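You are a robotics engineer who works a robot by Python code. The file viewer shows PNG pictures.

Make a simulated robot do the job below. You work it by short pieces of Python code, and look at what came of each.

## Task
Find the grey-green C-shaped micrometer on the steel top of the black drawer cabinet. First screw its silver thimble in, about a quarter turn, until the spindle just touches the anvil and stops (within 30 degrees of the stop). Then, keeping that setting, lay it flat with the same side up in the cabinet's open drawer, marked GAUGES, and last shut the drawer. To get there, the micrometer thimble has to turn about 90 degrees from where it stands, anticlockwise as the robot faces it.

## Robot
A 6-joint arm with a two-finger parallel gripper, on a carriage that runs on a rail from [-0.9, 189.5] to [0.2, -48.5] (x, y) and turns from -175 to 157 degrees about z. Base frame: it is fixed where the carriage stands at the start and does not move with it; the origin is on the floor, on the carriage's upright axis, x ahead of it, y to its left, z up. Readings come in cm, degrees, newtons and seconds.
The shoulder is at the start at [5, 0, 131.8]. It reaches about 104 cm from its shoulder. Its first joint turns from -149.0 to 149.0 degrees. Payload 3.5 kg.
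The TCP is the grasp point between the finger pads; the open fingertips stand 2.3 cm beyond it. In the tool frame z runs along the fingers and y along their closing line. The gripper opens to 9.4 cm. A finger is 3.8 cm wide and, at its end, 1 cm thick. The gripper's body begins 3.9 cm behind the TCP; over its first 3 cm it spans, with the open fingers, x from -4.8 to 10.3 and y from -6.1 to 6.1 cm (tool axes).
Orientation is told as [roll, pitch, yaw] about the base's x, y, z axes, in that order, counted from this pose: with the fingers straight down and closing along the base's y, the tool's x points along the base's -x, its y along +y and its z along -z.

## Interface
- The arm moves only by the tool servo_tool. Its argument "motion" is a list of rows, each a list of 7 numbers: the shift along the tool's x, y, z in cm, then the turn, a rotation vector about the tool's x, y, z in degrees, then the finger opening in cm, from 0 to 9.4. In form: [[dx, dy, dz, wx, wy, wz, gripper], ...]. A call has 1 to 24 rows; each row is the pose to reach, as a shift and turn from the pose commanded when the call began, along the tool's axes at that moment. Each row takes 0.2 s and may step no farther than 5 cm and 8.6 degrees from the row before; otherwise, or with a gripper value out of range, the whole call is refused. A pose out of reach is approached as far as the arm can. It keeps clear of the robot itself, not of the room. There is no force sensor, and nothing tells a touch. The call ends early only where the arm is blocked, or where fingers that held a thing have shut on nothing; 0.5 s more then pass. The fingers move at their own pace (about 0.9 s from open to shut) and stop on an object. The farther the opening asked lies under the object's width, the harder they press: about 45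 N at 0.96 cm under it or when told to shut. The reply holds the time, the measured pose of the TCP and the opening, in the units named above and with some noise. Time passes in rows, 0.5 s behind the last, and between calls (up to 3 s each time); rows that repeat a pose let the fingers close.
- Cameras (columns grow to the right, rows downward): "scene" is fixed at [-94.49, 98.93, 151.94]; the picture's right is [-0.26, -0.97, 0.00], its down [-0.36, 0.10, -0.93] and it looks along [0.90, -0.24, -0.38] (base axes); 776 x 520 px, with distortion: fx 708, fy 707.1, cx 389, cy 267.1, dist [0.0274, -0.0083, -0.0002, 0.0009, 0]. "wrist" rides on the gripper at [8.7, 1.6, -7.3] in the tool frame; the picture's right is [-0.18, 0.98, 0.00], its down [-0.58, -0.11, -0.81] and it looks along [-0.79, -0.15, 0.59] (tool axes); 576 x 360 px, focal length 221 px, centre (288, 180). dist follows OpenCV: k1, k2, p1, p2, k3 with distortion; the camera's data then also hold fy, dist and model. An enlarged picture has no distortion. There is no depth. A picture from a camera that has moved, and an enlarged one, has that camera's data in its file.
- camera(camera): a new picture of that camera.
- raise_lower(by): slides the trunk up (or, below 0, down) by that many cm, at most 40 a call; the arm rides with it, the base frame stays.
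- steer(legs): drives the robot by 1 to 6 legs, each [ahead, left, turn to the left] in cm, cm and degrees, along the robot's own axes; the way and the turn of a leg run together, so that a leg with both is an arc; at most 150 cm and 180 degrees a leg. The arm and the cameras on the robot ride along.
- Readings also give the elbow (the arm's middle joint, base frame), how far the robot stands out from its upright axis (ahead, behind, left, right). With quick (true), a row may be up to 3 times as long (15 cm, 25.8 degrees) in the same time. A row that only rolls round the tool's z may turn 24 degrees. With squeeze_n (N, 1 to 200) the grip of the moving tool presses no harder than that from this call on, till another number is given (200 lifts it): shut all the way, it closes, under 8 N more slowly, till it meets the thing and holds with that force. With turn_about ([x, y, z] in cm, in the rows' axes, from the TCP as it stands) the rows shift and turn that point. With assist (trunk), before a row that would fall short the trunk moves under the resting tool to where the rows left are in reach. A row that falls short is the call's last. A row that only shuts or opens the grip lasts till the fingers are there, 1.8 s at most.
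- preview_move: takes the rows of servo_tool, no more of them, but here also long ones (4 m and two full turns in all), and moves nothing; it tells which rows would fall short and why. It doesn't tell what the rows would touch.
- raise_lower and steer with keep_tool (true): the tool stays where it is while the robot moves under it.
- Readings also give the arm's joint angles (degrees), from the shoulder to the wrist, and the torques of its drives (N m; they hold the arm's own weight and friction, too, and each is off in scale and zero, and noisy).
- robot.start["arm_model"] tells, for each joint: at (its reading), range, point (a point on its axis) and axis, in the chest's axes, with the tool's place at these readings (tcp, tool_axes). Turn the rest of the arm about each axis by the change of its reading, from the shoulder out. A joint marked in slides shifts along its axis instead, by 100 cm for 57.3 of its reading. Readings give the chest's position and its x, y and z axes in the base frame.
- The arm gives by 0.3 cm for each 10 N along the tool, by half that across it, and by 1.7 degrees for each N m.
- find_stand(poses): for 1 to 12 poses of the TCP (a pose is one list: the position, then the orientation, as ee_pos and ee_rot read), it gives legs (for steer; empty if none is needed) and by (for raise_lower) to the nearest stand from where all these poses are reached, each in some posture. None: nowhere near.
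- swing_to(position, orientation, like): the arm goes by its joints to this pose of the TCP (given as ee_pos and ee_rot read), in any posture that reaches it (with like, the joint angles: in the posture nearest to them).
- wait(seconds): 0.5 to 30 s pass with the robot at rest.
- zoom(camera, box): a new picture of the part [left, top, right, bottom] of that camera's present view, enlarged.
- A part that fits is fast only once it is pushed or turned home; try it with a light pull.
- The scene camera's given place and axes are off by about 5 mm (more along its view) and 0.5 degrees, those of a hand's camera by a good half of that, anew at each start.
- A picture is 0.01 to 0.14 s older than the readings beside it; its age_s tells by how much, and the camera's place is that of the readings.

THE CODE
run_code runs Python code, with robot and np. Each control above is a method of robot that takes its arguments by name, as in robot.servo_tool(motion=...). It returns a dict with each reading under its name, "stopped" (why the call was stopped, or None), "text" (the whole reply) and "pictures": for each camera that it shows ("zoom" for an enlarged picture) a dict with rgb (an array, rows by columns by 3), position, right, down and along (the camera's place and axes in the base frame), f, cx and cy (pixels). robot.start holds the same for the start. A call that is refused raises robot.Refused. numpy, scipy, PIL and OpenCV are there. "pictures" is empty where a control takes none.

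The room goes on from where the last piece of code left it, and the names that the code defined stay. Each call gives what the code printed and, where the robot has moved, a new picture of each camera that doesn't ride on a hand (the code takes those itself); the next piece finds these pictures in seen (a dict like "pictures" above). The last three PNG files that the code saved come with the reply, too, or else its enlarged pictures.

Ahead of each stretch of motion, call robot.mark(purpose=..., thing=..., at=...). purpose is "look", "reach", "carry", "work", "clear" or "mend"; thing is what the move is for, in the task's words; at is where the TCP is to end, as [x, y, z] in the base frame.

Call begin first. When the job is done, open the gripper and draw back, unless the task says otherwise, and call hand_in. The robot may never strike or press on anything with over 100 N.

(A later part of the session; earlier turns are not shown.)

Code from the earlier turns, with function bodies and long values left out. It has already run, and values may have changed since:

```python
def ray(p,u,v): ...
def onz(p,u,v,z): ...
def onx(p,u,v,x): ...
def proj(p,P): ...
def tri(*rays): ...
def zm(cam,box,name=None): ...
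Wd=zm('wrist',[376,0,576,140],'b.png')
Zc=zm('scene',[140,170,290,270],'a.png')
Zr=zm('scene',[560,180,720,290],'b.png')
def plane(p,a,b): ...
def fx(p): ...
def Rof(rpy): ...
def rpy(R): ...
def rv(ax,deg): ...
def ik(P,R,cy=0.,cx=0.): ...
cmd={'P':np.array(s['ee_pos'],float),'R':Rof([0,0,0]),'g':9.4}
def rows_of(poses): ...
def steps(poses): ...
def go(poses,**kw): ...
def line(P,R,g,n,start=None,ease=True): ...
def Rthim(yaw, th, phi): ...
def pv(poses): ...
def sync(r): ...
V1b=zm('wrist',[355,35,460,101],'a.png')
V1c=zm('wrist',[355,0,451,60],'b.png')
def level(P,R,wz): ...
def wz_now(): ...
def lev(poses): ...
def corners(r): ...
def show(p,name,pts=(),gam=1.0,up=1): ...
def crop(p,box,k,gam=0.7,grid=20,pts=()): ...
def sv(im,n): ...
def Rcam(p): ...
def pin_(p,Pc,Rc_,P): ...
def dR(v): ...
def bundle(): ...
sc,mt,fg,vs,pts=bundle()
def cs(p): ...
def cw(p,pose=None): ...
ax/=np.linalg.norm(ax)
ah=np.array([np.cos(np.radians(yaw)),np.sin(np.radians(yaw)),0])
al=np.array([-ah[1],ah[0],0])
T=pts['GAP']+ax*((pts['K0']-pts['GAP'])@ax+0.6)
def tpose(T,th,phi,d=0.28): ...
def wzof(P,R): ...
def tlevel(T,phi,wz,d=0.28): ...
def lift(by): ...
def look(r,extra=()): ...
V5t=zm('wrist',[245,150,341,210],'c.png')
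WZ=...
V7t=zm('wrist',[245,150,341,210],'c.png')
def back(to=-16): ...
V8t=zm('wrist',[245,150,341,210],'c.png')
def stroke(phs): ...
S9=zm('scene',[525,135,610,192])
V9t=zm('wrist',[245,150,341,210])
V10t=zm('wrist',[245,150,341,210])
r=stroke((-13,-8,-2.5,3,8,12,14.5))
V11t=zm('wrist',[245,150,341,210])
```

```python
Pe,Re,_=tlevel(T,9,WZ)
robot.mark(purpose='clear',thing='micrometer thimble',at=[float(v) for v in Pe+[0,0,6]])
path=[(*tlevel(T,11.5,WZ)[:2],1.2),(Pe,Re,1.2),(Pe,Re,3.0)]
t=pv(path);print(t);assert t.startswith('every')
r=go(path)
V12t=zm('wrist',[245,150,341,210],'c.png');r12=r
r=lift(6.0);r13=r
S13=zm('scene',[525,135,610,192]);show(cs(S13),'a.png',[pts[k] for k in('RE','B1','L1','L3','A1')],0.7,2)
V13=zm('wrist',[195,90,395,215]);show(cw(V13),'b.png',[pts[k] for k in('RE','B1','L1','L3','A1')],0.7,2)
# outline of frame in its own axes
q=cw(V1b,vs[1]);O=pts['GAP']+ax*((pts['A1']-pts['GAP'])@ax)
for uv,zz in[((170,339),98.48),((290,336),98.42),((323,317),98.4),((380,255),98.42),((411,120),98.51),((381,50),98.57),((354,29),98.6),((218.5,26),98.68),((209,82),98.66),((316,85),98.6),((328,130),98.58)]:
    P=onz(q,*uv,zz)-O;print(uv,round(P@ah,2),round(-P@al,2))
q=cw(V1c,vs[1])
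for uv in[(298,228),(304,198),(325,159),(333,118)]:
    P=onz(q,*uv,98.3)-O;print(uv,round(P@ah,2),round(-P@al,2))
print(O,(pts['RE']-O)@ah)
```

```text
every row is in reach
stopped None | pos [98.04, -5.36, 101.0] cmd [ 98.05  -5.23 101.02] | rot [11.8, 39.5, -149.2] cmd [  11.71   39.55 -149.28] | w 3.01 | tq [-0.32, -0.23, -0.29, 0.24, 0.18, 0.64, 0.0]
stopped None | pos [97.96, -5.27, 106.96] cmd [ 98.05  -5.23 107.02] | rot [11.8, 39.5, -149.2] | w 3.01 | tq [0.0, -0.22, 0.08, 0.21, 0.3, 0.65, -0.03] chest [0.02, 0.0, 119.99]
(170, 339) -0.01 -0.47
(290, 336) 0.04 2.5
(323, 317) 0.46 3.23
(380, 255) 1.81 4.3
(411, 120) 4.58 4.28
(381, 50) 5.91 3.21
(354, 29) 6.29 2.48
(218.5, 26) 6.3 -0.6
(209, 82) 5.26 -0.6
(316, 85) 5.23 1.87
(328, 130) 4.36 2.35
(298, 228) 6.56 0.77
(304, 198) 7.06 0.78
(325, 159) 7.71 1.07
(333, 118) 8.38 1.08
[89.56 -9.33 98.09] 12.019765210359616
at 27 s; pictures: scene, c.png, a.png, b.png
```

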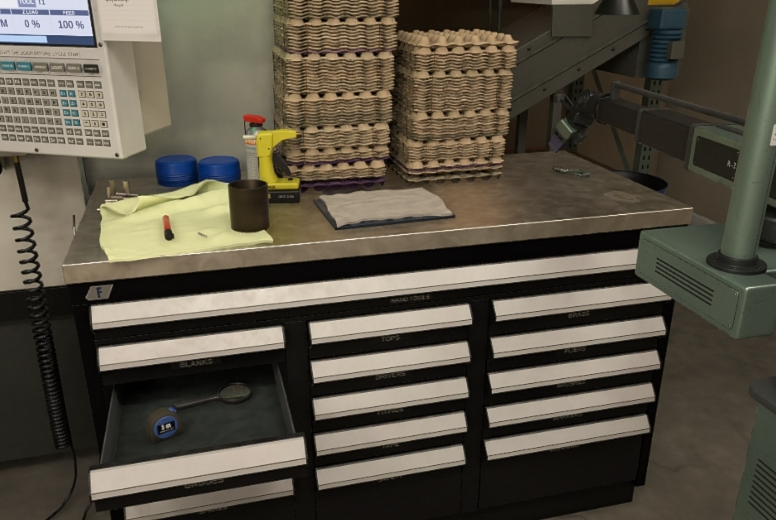

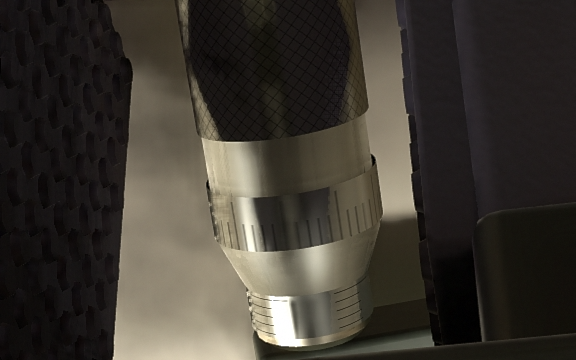

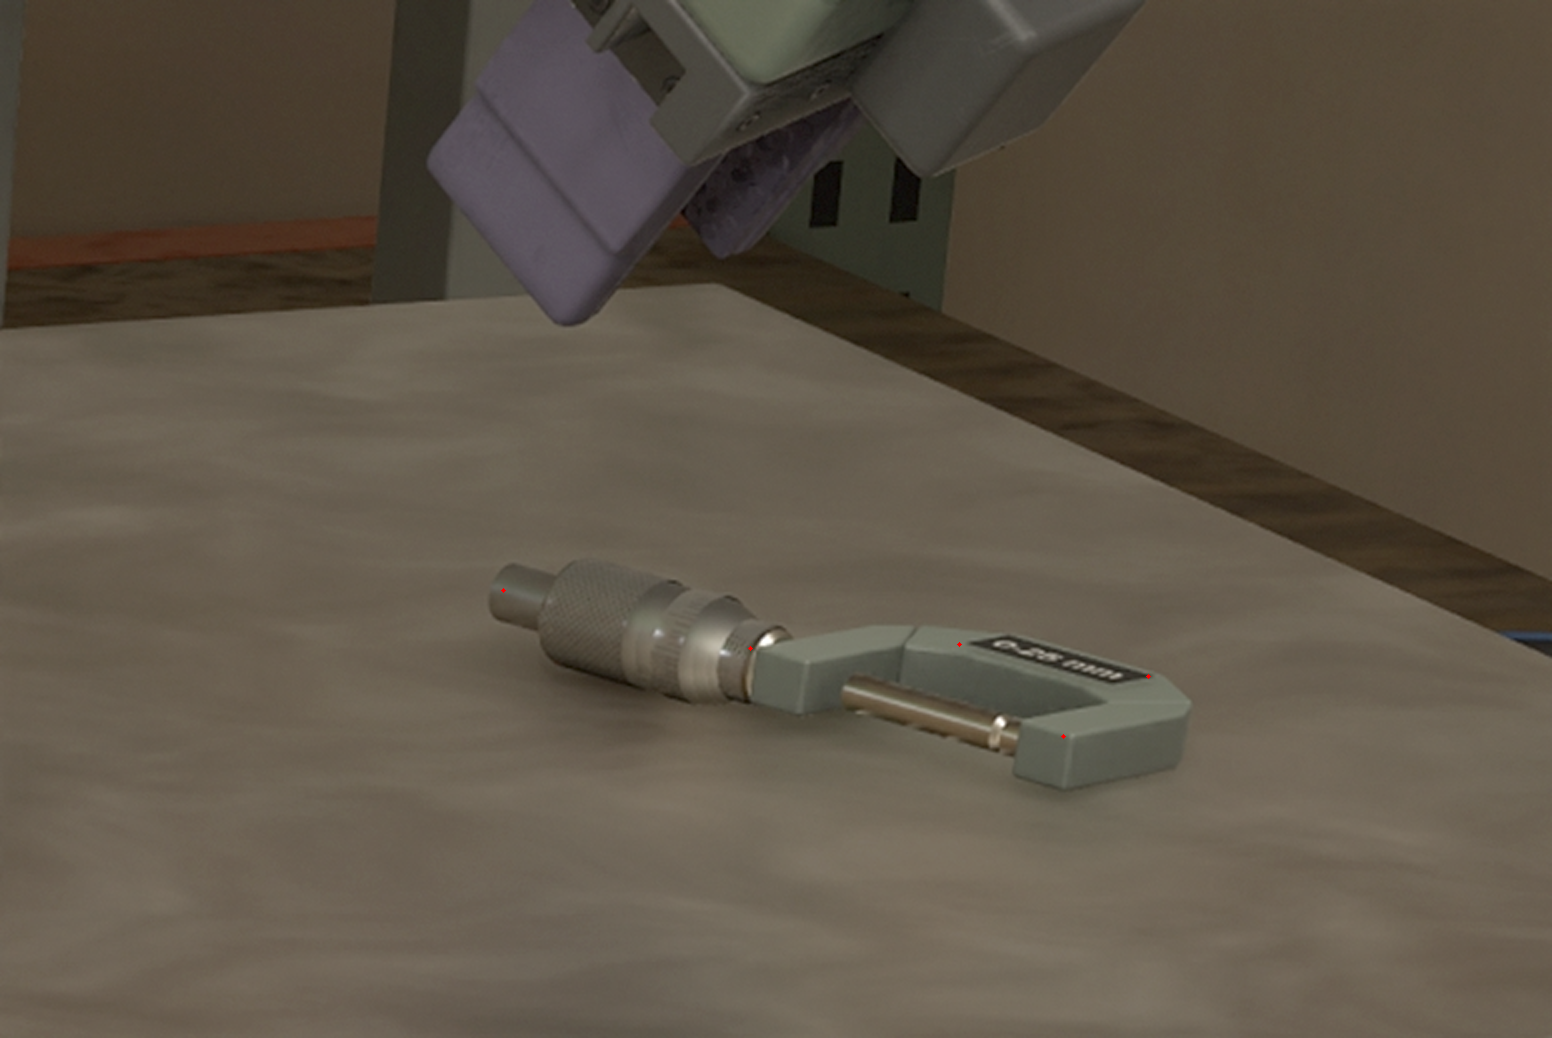

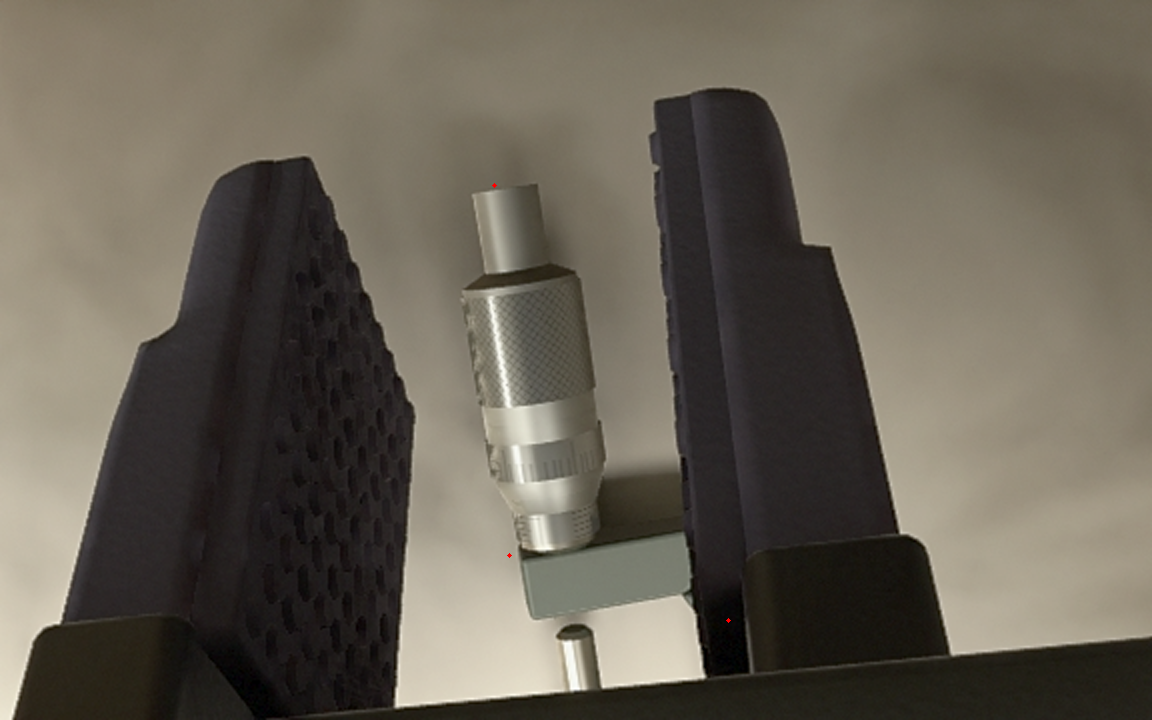

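```python
D1=zm('scene',[75,300,325,520]);sv(crop(D1,(0,0,D1['rgb'].shape[1],D1['rgb'].shape[0]),2,0.5,40),'a.png');print(D1['rgb'].shape)
sv(crop(Wd,(0,0,576,360),2,0.5,40),'b.png')
D2=zm('scene',[215,320,345,490]);sv(crop(D2,(0,0,D2['rgb'].shape[1],D2['rgb'].shape[0]),2,0.45,40),'c.png');print(D2['rgb'].shape)
```

```text
(519, 776, 3)
(519, 776, 3)
at 27 s; pictures: a.png, b.png, c.png
```

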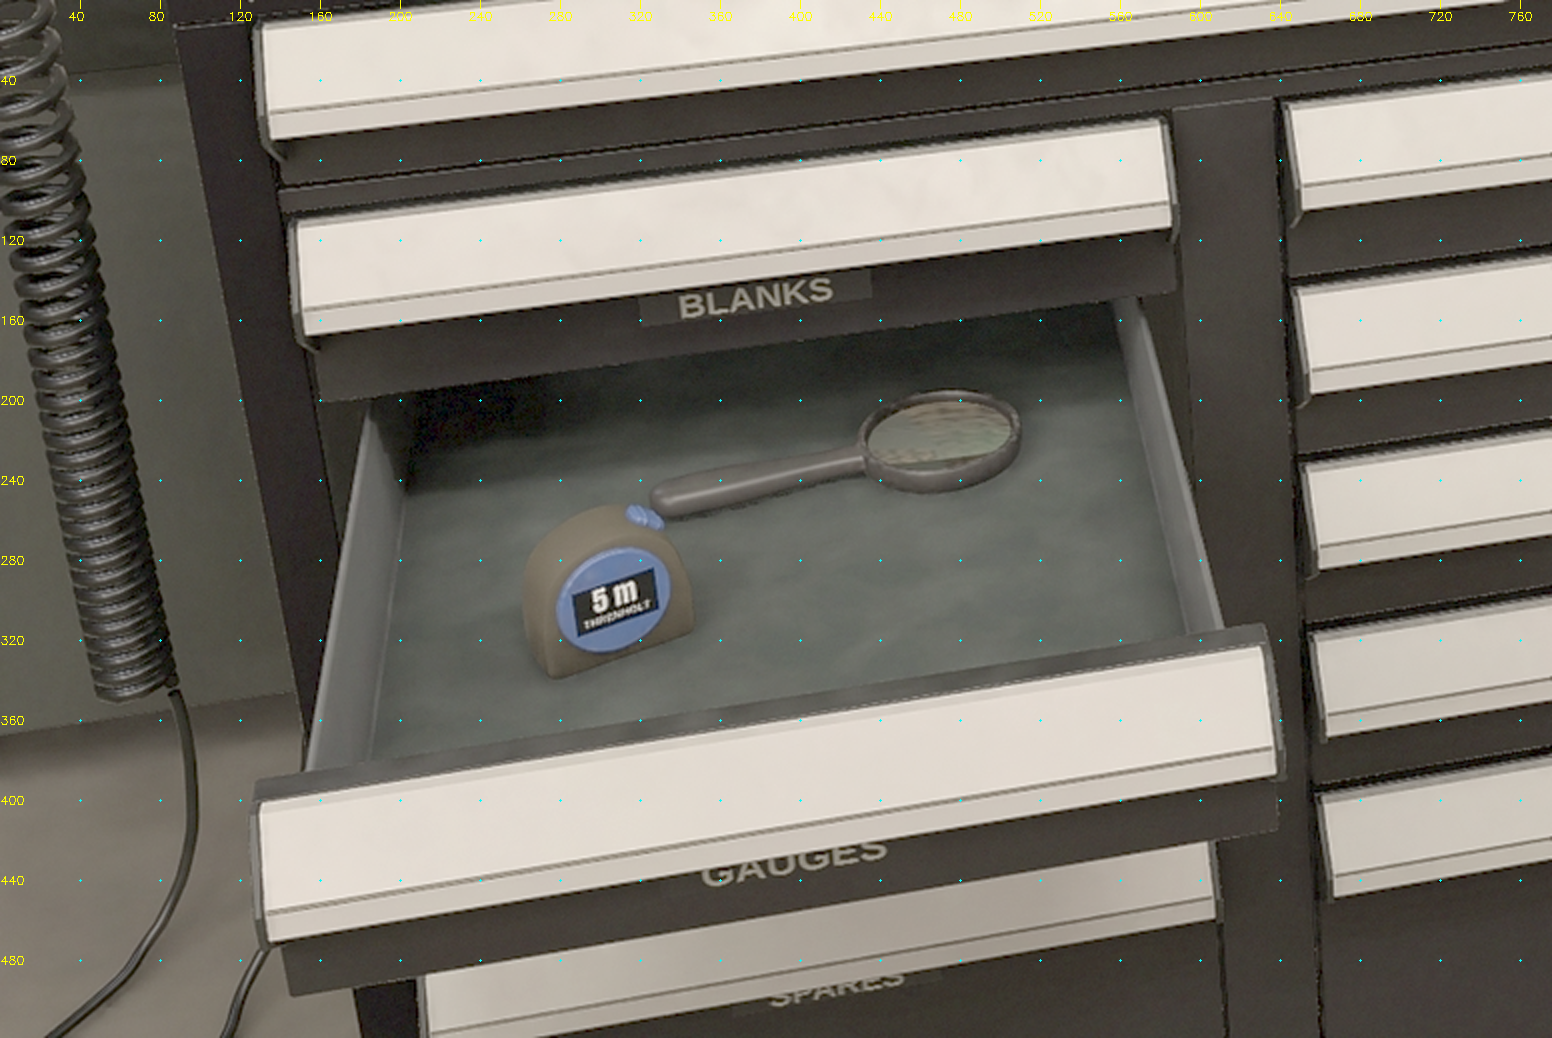

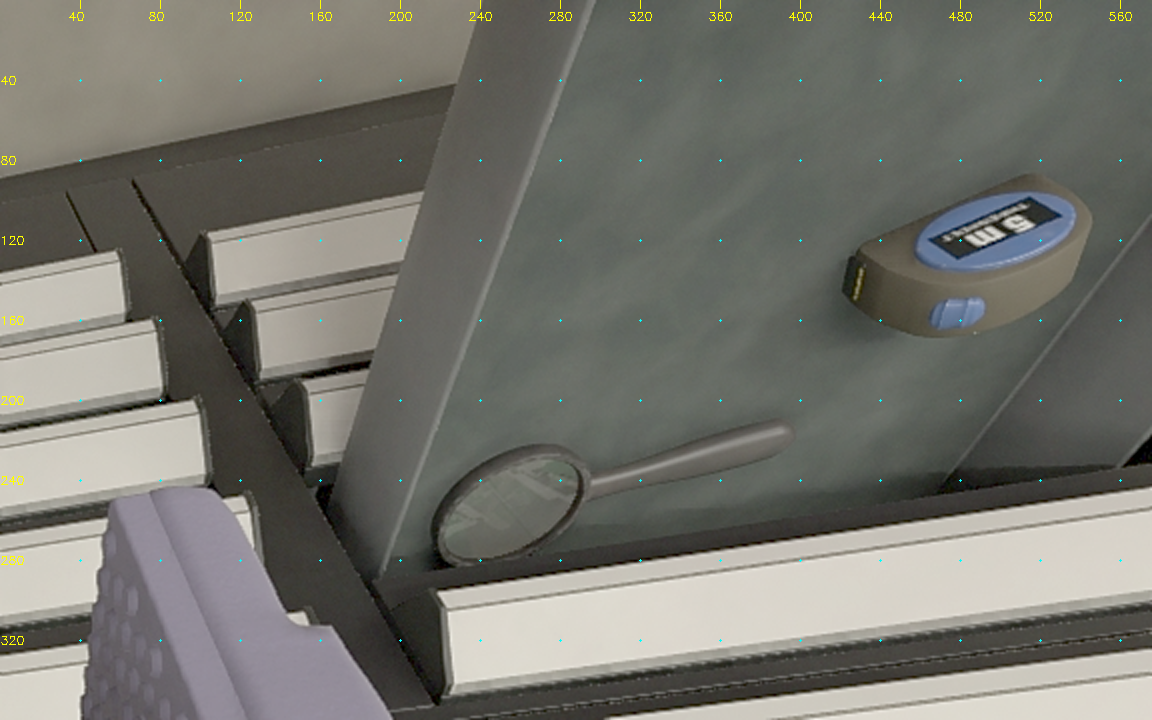

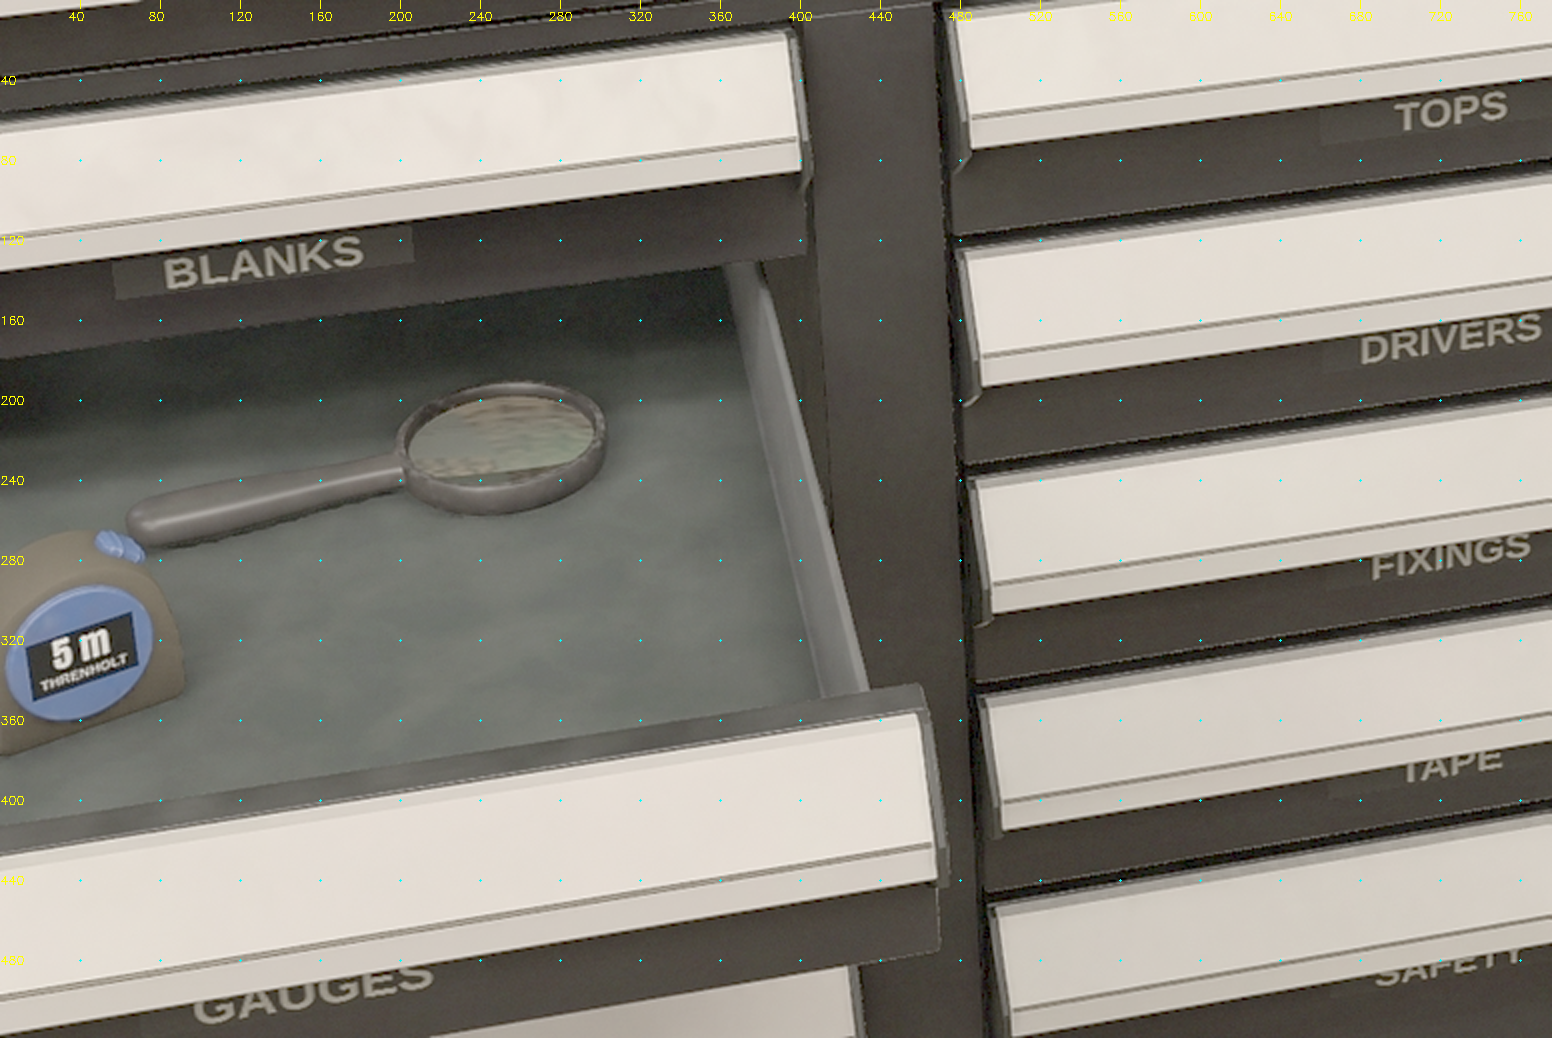

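```python
d1,d2,wd=cs(D1),cs(D2),cw(Wd,vs[0])
def ony(p,u,v,y):
    o,d=ray(p,u,v);return o+d*(y-o[1])/d[1]
Hb=tri(ray(d2,400,86),ray(wd,220,296));print('blanks lip bottom right',Hb)
Ht=tri(ray(d2,393,16),ray(wd,226,347));print('blanks top right',Ht)
print('spares lip',tri(ray(d1,607,458),ray(wd,151,190)))
print('tape corner',tri(ray(d1,347,314),ray(wd,429,127)),tri(ray(d1,275,339),ray(wd,516,87)))
for nm,a,b in[('drivers',(492,193),(122,247)),('fix',(497,306),(99,200)),('tape',(502,415),(78,160))]: print(nm,tri(ray(d2,*a),ray(wd,*b)))
X=Hb[0][0]
print([onx(d2,*a,X) for a in[(486,74),(492,193),(497,306),(502,415)]])
print('blanks left',onx(d1,153,168,X))
zl=onx(d2,492,193,X)[2]
print('gauges lip',onz(d2,468,439,zl),onz(d1,135,471,zl),ony(d2,468,439,Hb[0][1]))
zt=zl+Ht[0][2]-Hb[0][2]
print('gauges top',onz(d2,459,356,zt),onz(d1,130,401,zt),'inner',onz(d2,460,342,zt+.3),onz(d1,128,390,zt+.3))
print('top edge',onz(cs(Zc),210,440,97.42),onz(cs(Zr),400,154,97.42))
for zz in(57.2,): print('floor edge',onz(d2,411,347,zz),onz(d2,366,150,zz),onz(d1,183,378,zz),onz(wd,576,108,zz),onz(wd,472,242,zz))
for zz in(64,65,66): print('wall top',onz(d2,433,343,zz),onz(d2,381,140,zz),onz(wd,296,0,zz),onz(wd,191,287,zz))
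```

```text
blanks lip bottom right (array([52.91, 85.56, 72.75]), [0.12, 0.12])
blanks top right (array([55.94, 85.48, 77.21]), [0.12, 0.12])
spares lip (array([58.81, 88.74, 32.55]), [6.46, 6.46])
tape corner (array([ 47.18, 109.76,  57.52]), [0.16, 0.16]) (array([ 44.63, 116.14,  57.49]), [0.02, 0.02])
drivers (array([52.83, 78.87, 62.28]), [0.06, 0.06])
fix (array([52.83, 78.94, 51.86]), [0.18, 0.18])
tape (array([52.93, 78.93, 41.18]), [0.22, 0.22])
[array([52.91, 78.89, 72.77]), array([52.91, 78.81, 62.18]), array([52.91, 78.79, 51.65]), array([52.91, 78.75, 41.01])]
blanks left [ 52.91 125.55  72.43]
gauges lip [23.06 85.27 62.18] [ 22.63 125.28  62.18] [20.69 85.56 64.01]
gauges top [26.02 85.24 66.64] [ 25.67 125.34  66.64] inner [27.13 84.99 66.94] [ 26.75 125.57  66.94]
top edge [ 54.31 106.1   97.42] [56.08 -7.08 97.42]
floor edge [41.22 86.93 57.2 ] [70.65 87.02 57.2 ] [ 41.07 123.95  57.2 ] [ 48.19 124.08  57.2 ] [ 63.89 124.28  57.2 ]
wall top [31.65 86.31 64.  ] [60.18 86.57 64.  ] [30.44 87.28 64.  ] [58.85 87.57 64.  ]
wall top [30.23 86.46 65.  ] [58.44 86.72 65.  ] [30.07 86.69 65.  ] [57.98 86.97 65.  ]
wall top [28.81 86.61 66.  ] [56.69 86.86 66.  ] [29.69 86.1  66.  ] [57.12 86.38 66.  ]
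at 27 s; pictures: none, as the robot has not moved
```

```python
q=cw(V13);q2=cs(S13)
nB1=tri(ray(q,522/2,557/2),ray(q2,757/2,650/2));nRE=tri(ray(q,505/2,189/2),ray(q2,510/2,591/2));nA1=onz(q2,1071/2,738/2,pts['A1'][2])
for a,b in((nB1[0],pts['B1']),(nRE[0],pts['RE']),(nA1,pts['A1'])): print(round((a-b)@ah,2),round(-(a-b)@al,2),round((a-b)[2],2))
O2=O-0.16*al-0.02*ah
def fpose(O,alpha=18,tc=1.35,hc=-0.52):
    up=np.cross(ax,al);up/=np.linalg.norm(up);l=np.cross(up,ax);a=np.radians(alpha)
    zt=-np.cos(a)*up-np.sin(a)*l;R=np.column_stack([np.cross(ax,zt),ax,zt])
    return O+3.15*ax-tc*l+hc*up-R@[1.9,0,2.3],R
Pf,Rf=fpose(O2);print(Pf,rpy(Rf),ik(Pf,Rf))
path=lev(line(Pf,Rf,7.2,14));print(steps(path))
print([round(min((P+R@[x,y,2.3])[2] for x in(-1.9,1.9) for y in(-g/2-1,g/2+1)),1) for P,R,g in path])
print([round(ik(P,R)[1],1) for P,R,g in path])
print(pv(path))
```

```text
-0.05 0.18 -0.05
-0.07 0.14 -0.03
-0.14 0.03 0.0
[ 93.4  -10.52 100.43] [  1.69 -17.99 -67.34] [  3.87  86.08 116.78 -15.47 -80.54  64.49]
(np.float64(0.7789681627247665), np.float64(8.81443024657302))
[np.float64(103.3), np.float64(102.7), np.float64(102.2), np.float64(101.6), np.float64(101.0), np.float64(100.6), np.float64(100.3), np.float64(100.2), np.float64(100.1), np.float64(100.0), np.float64(100.1), np.float64(100.3), np.float64(100.5), np.float64(100.8)]
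[np.float64(82.7), np.float64(83.0), np.float64(83.5), np.float64(84.0), np.float64(84.5), np.float64(85.0), np.float64(85.4), np.float64(85.8), np.float64(86.1), np.float64(86.2), np.float64(86.3), np.float64(86.3), np.float64(86.2), np.float64(86.1)]
every row is in reach
at 27 s; pictures: scene
```

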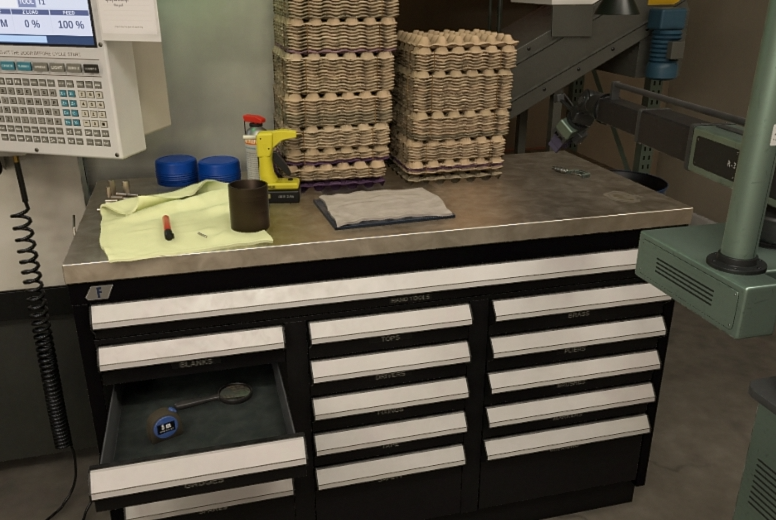

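```python
O2=O-0.13*al-0.08*ah;Pf,Rf=fpose(O2)
path=lev(line(Pf,Rf,7.2,15));assert pv(path).startswith('every')
robot.mark(purpose='reach',thing='micrometer',at=[float(v) for v in Pf])
r=go(path);r14=r
dz=Pf[2]-cmd['P'][2];print(dz)
C=[c+[0,0,dz] for c in corners(r).values()]
S14=zm('scene',[530,135,615,192]);show(cs(S14),'a.png',C+list(corners(r).values()),0.7,2)
V14=zm('wrist',[160,50,420,212]);show(cw(V14),'b.png',C+[pts[k]+O2-O for k in('RE','B1','L1','L3','A1')],0.7,2)
```

```text
stopped None | pos [93.32, -10.54, 103.81] cmd [ 93.33 -10.51 103.66] | rot [1.7, -17.8, -66.9] cmd [  1.69 -17.99 -67.34] | w 7.22 | tq [-0.24, -0.22, -0.21, -0.01, -0.43, 0.11, -0.02]
-3.2276928600613672
at 31 s; pictures: scene, a.png, b.png
```

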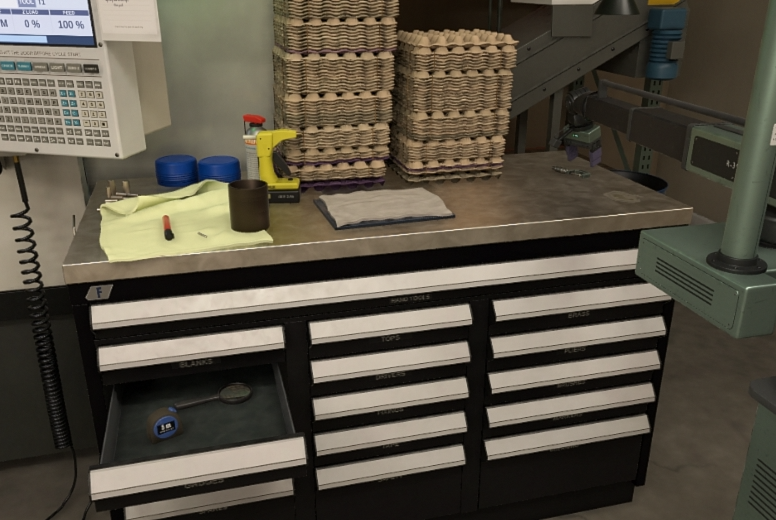

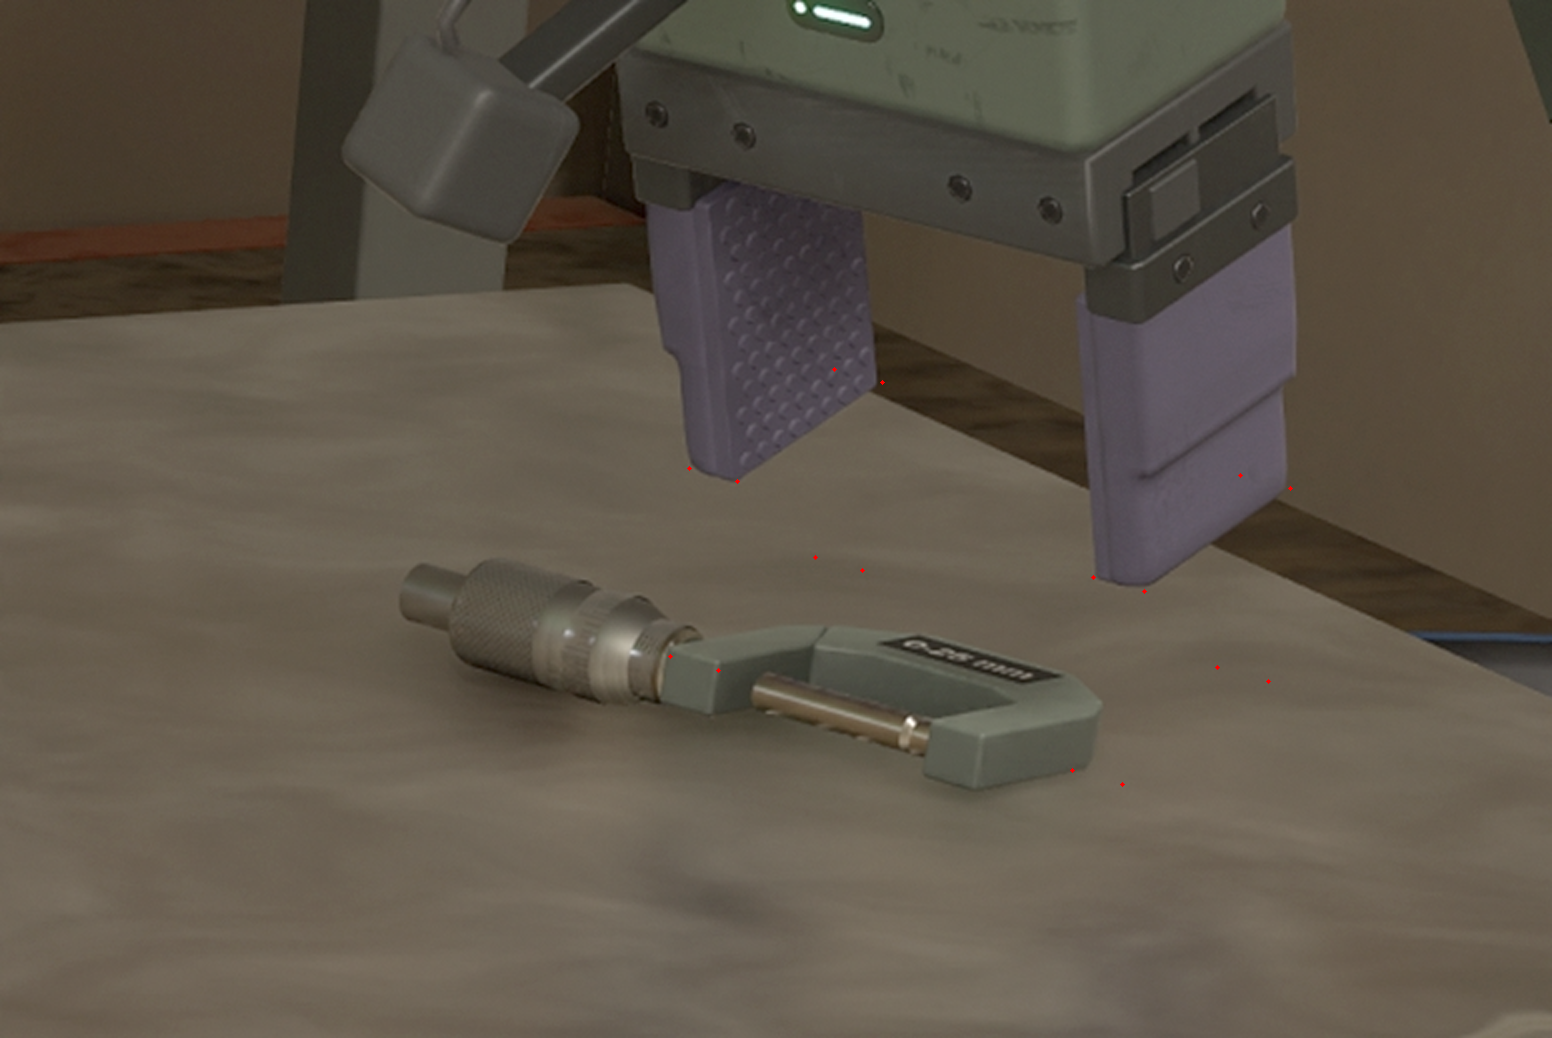

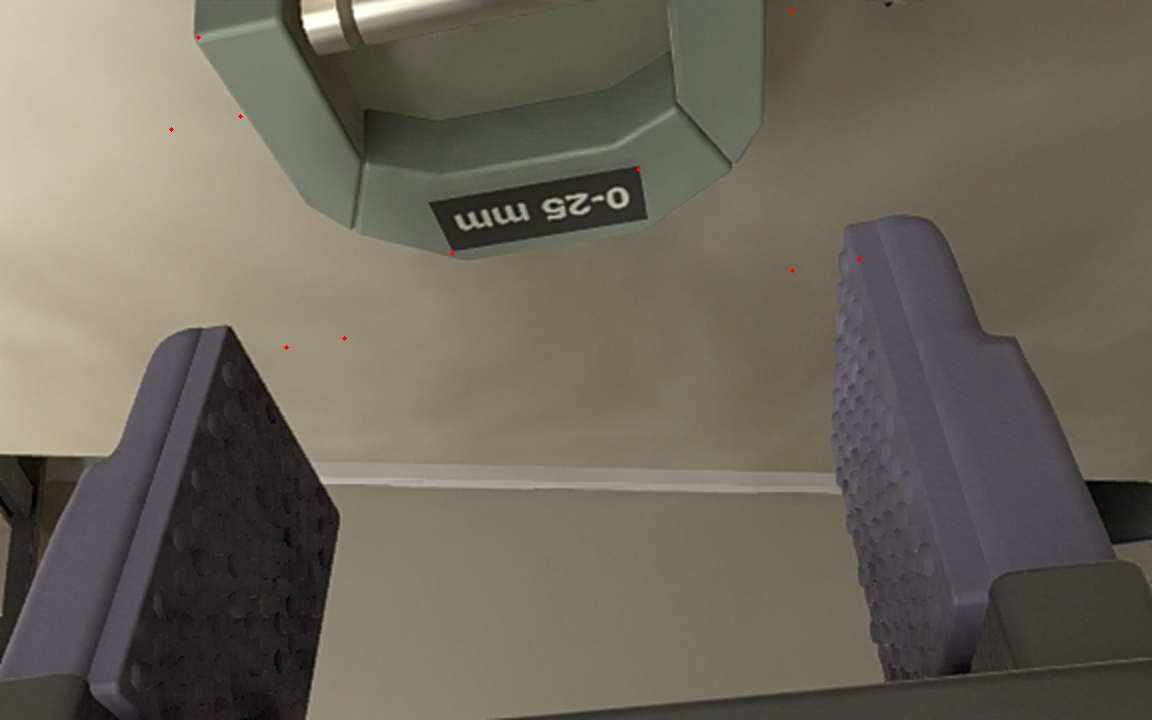

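```python
r=lift(-3.26);r15=r
S15=zm('scene',[530,135,615,192]);show(cs(S15),'a.png',[],0.7,2)
V15=zm('wrist',[180,40,480,227]);show(cw(V15),'b.png',[],0.7,2)
```

```text
stopped None | pos [93.31, -10.66, 100.39] cmd [ 93.33 -10.51 100.4 ] | rot [1.8, -17.8, -67.1] | w 7.22 | tq [0.06, -0.22, 0.21, 0.28, -0.29, 0.13, -0.02] chest [-0.02, 0.08, 116.83]
at 32 s; pictures: scene, a.png, b.png
```

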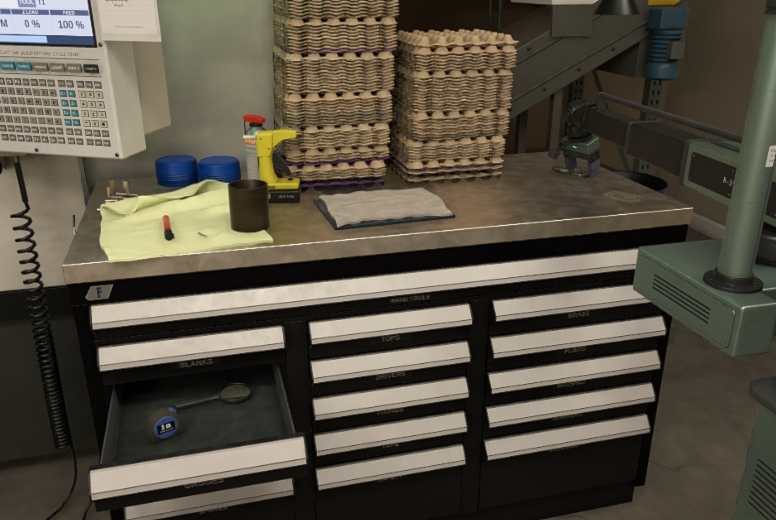

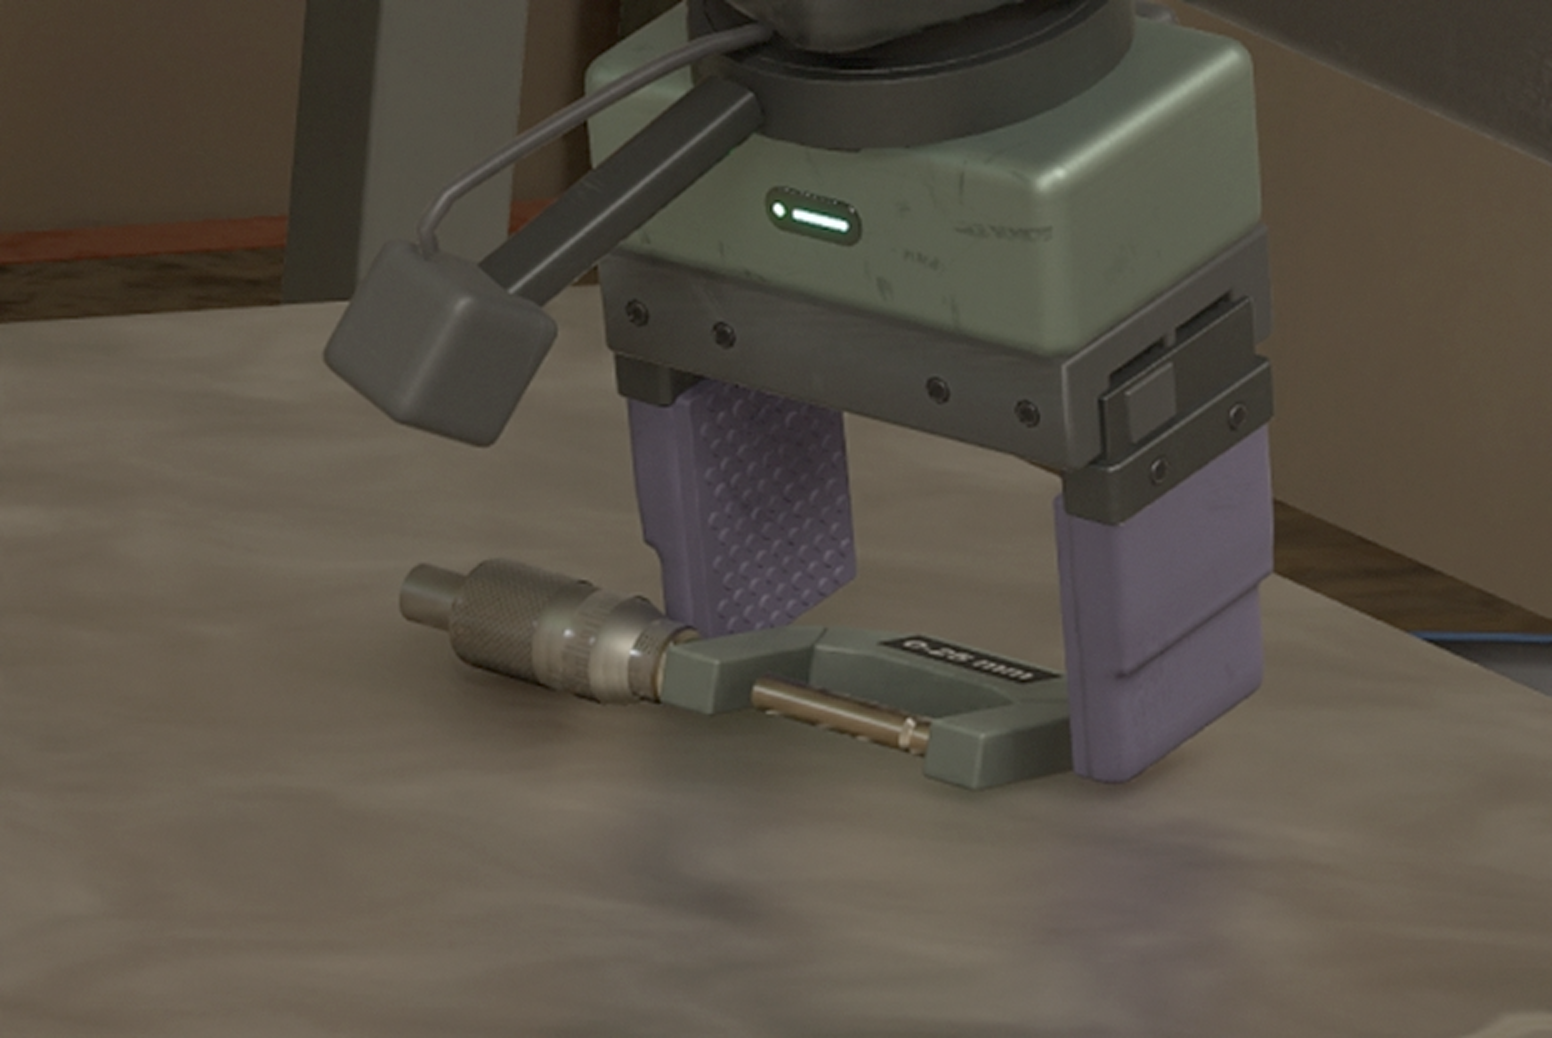

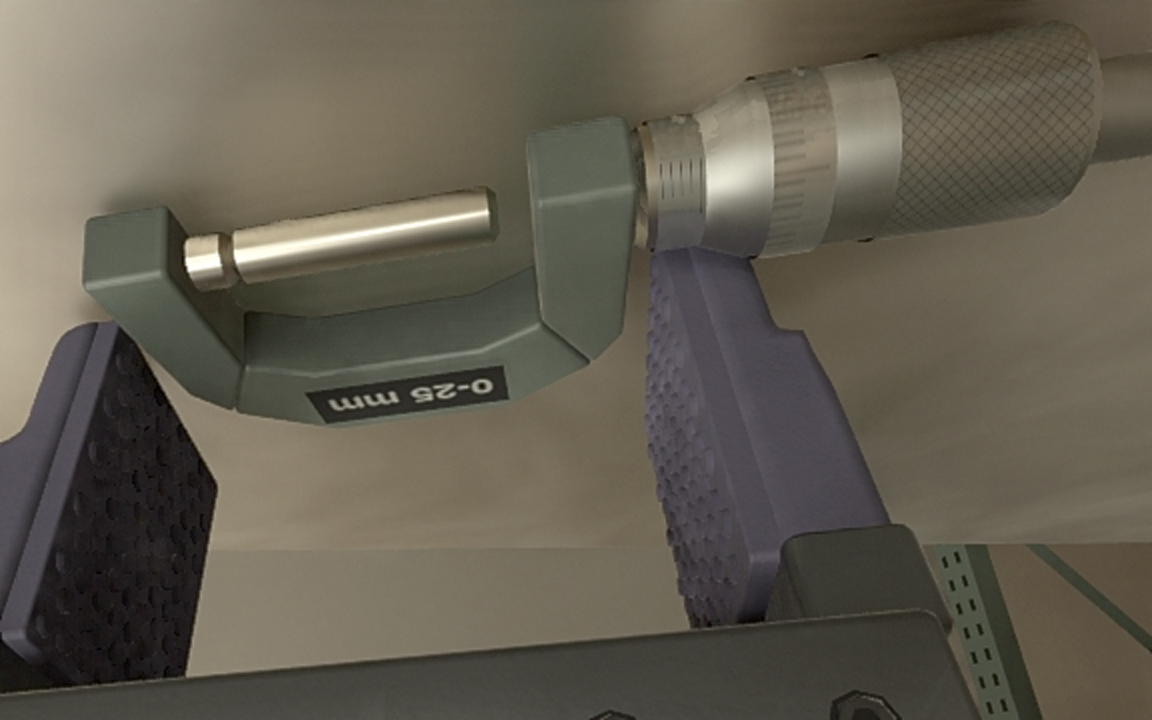

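```python
TB=[330,45,426,115]
T15=zm('wrist',TB)
r=go([(cmd['P'],cmd['R'],5.2)],squeeze_n=30);r16=r
T16=zm('wrist',TB)
assert 5.9<r['width']<6.5
robot.mark(purpose='carry',thing='micrometer',at=[37.5,96.5,60.4])
r=lift(7.0);r17=r
T17=zm('wrist',TB)
S17=zm('scene',[530,120,630,187]);show(cs(S17),'a.png',[pts[k]+O2-O+[0,0,7] for k in('RE','B1','L1','L3','A1')],0.7,2)
V17=zm('wrist',[180,40,480,227]);show(cw(V17),'b.png',[],0.7,2)
sv(np.hstack([t['rgb'][:,:450] for t in(T15,T16,T17)]),'c.png')
```

```text
stopped None | pos [93.32, -10.66, 100.39] cmd [ 93.33 -10.51 100.4 ] | rot [1.8, -17.8, -67.1] cmd [  1.69 -17.99 -67.34] | w 6.37 | tq [0.03, -0.23, 0.05, 0.1, -0.3, 0.1, -0.02]
stopped None | pos [93.43, -10.65, 107.32] cmd [ 93.33 -10.51 107.4 ] | rot [1.7, -17.8, -67.0] | w 6.37 | tq [0.03, -0.23, 0.15, 0.26, -0.45, 0.19, -0.01] chest [-0.03, -0.02, 123.79]
at 34 s; pictures: scene, a.png, b.png, c.png
```

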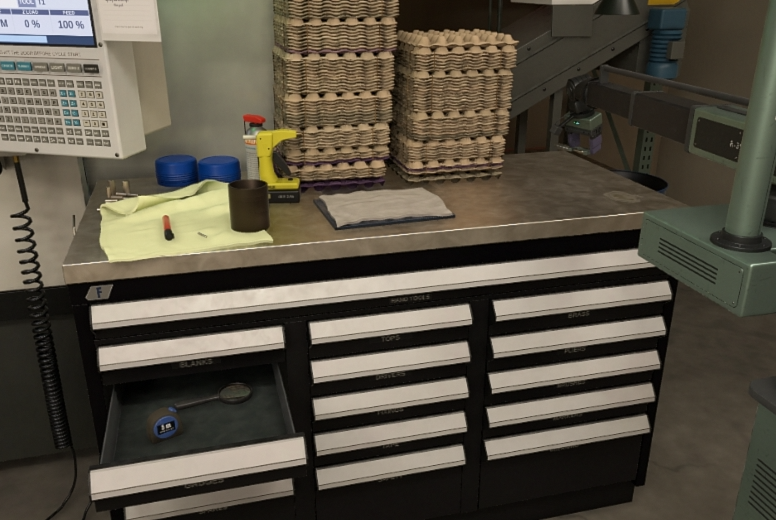

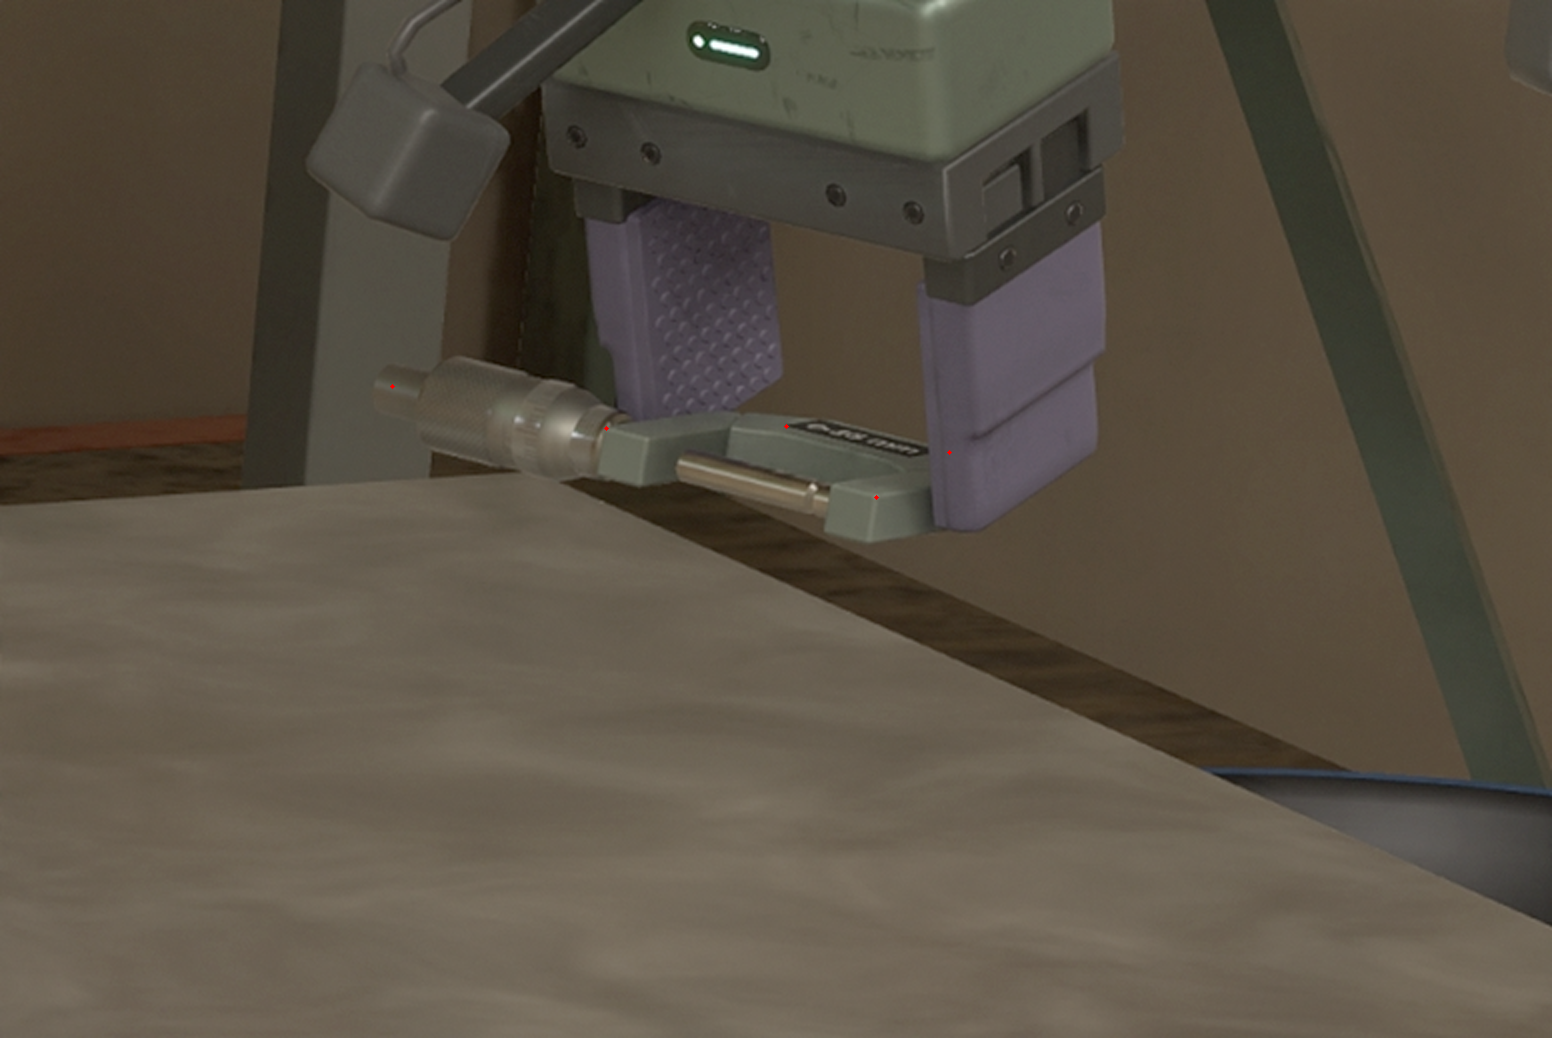

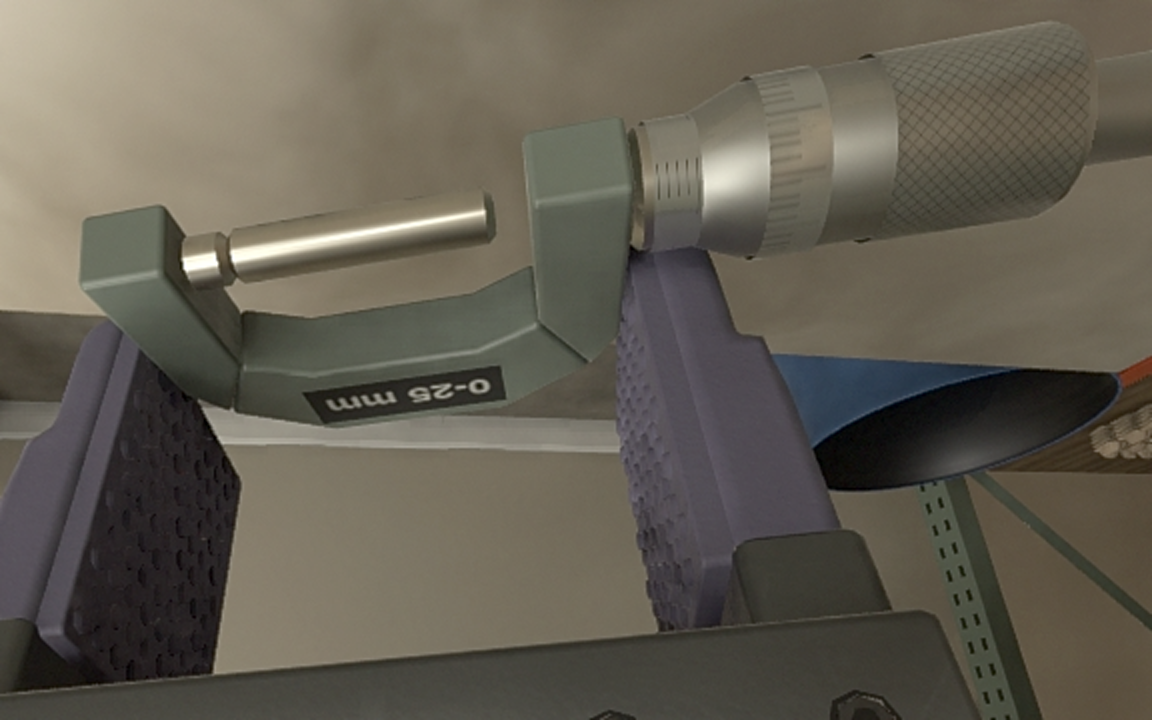

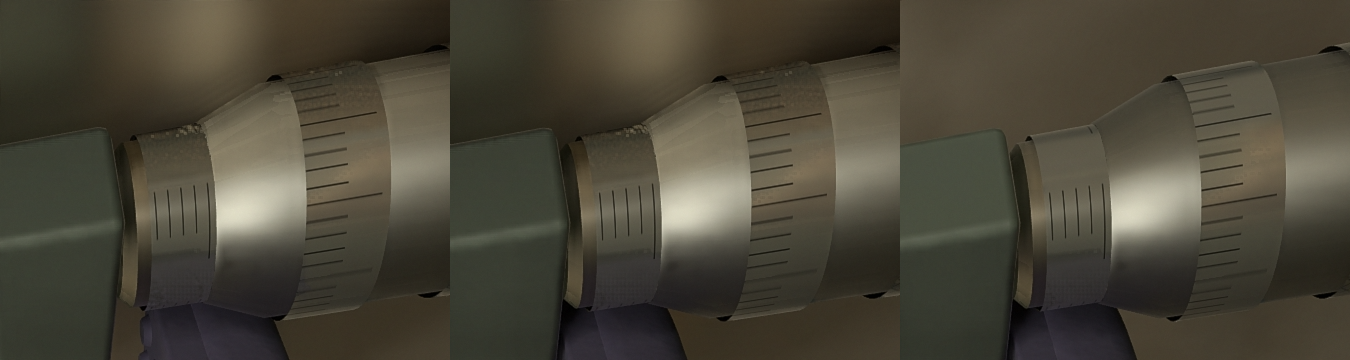

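```python
def centre(path):
    P,R,g=path[-1];ok=[d for d in np.arange(-.6,.61,.1) if pv([(P+[0,0,d],R,g)]).startswith('every')]
    print('ok dz',np.round(ok,1));d=np.mean(ok);L=np.linalg.norm(P-cmd['P'])
    return [(p+[0,0,d*np.linalg.norm(p-cmd['P'])/L],r_,g_) for p,r_,g_ in path]
Rp=rv([0,0,1],-20)@cmd['R'];Pp=np.array([37.7,58.5,cmd['P'][2]])
path=centre(lev(line(Pp,Rp,5.2,24)));print(steps(path),[ik(*p[:2]) for p in path[3::5]])
t=pv(path);print(t);assert t.startswith('every')
r=go(path);assert r['width']>6 and 'out of reach' not in r['text']
r=robot.steer(legs=[[0,38,0]]);print(r['text']);sync(r);r18=r
V18=robot.camera(camera='wrist')['pictures']['wrist'];show(V18,'b.png',[],0.7,2)
```

```text
ok dz [-0.3]
(np.float64(4.6104754989279995), np.float64(1.0402199074074365)) [array([ -1.88,  79.37, 123.71, -16.62, -82.8 ,  72.42]), array([-15.26,  69.62, 123.65, -17.98, -88.16,  89.54]), array([-34.25,  64.45, 123.57, -17.22, -95.56, 112.55]), array([ -52.4 ,   66.48,  123.5 ,  -13.82, -101.76,  134.84]), array([ -63.39,   71.33,  123.45,  -10.53, -104.77,  149.1 ])]
would fall short: row 16 (row 16: the arm can't take that pose from this posture; short by 1.1 cm and 0.0 degrees; no clear posture reaches the last pose from here; it does with the tool turned by [11.0, -9.0, 4.0] degrees about the base axes; with assist the robot looks for a place from which the rows are in reach)
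Traceback (most recent call last):
  File "code34", line 8, in <module>
    t=pv(path);print(t);assert t.startswith('every')
                               ~~~~~~~~~~~~^^^^^^^^^
AssertionError
at 34 s; pictures: scene
```

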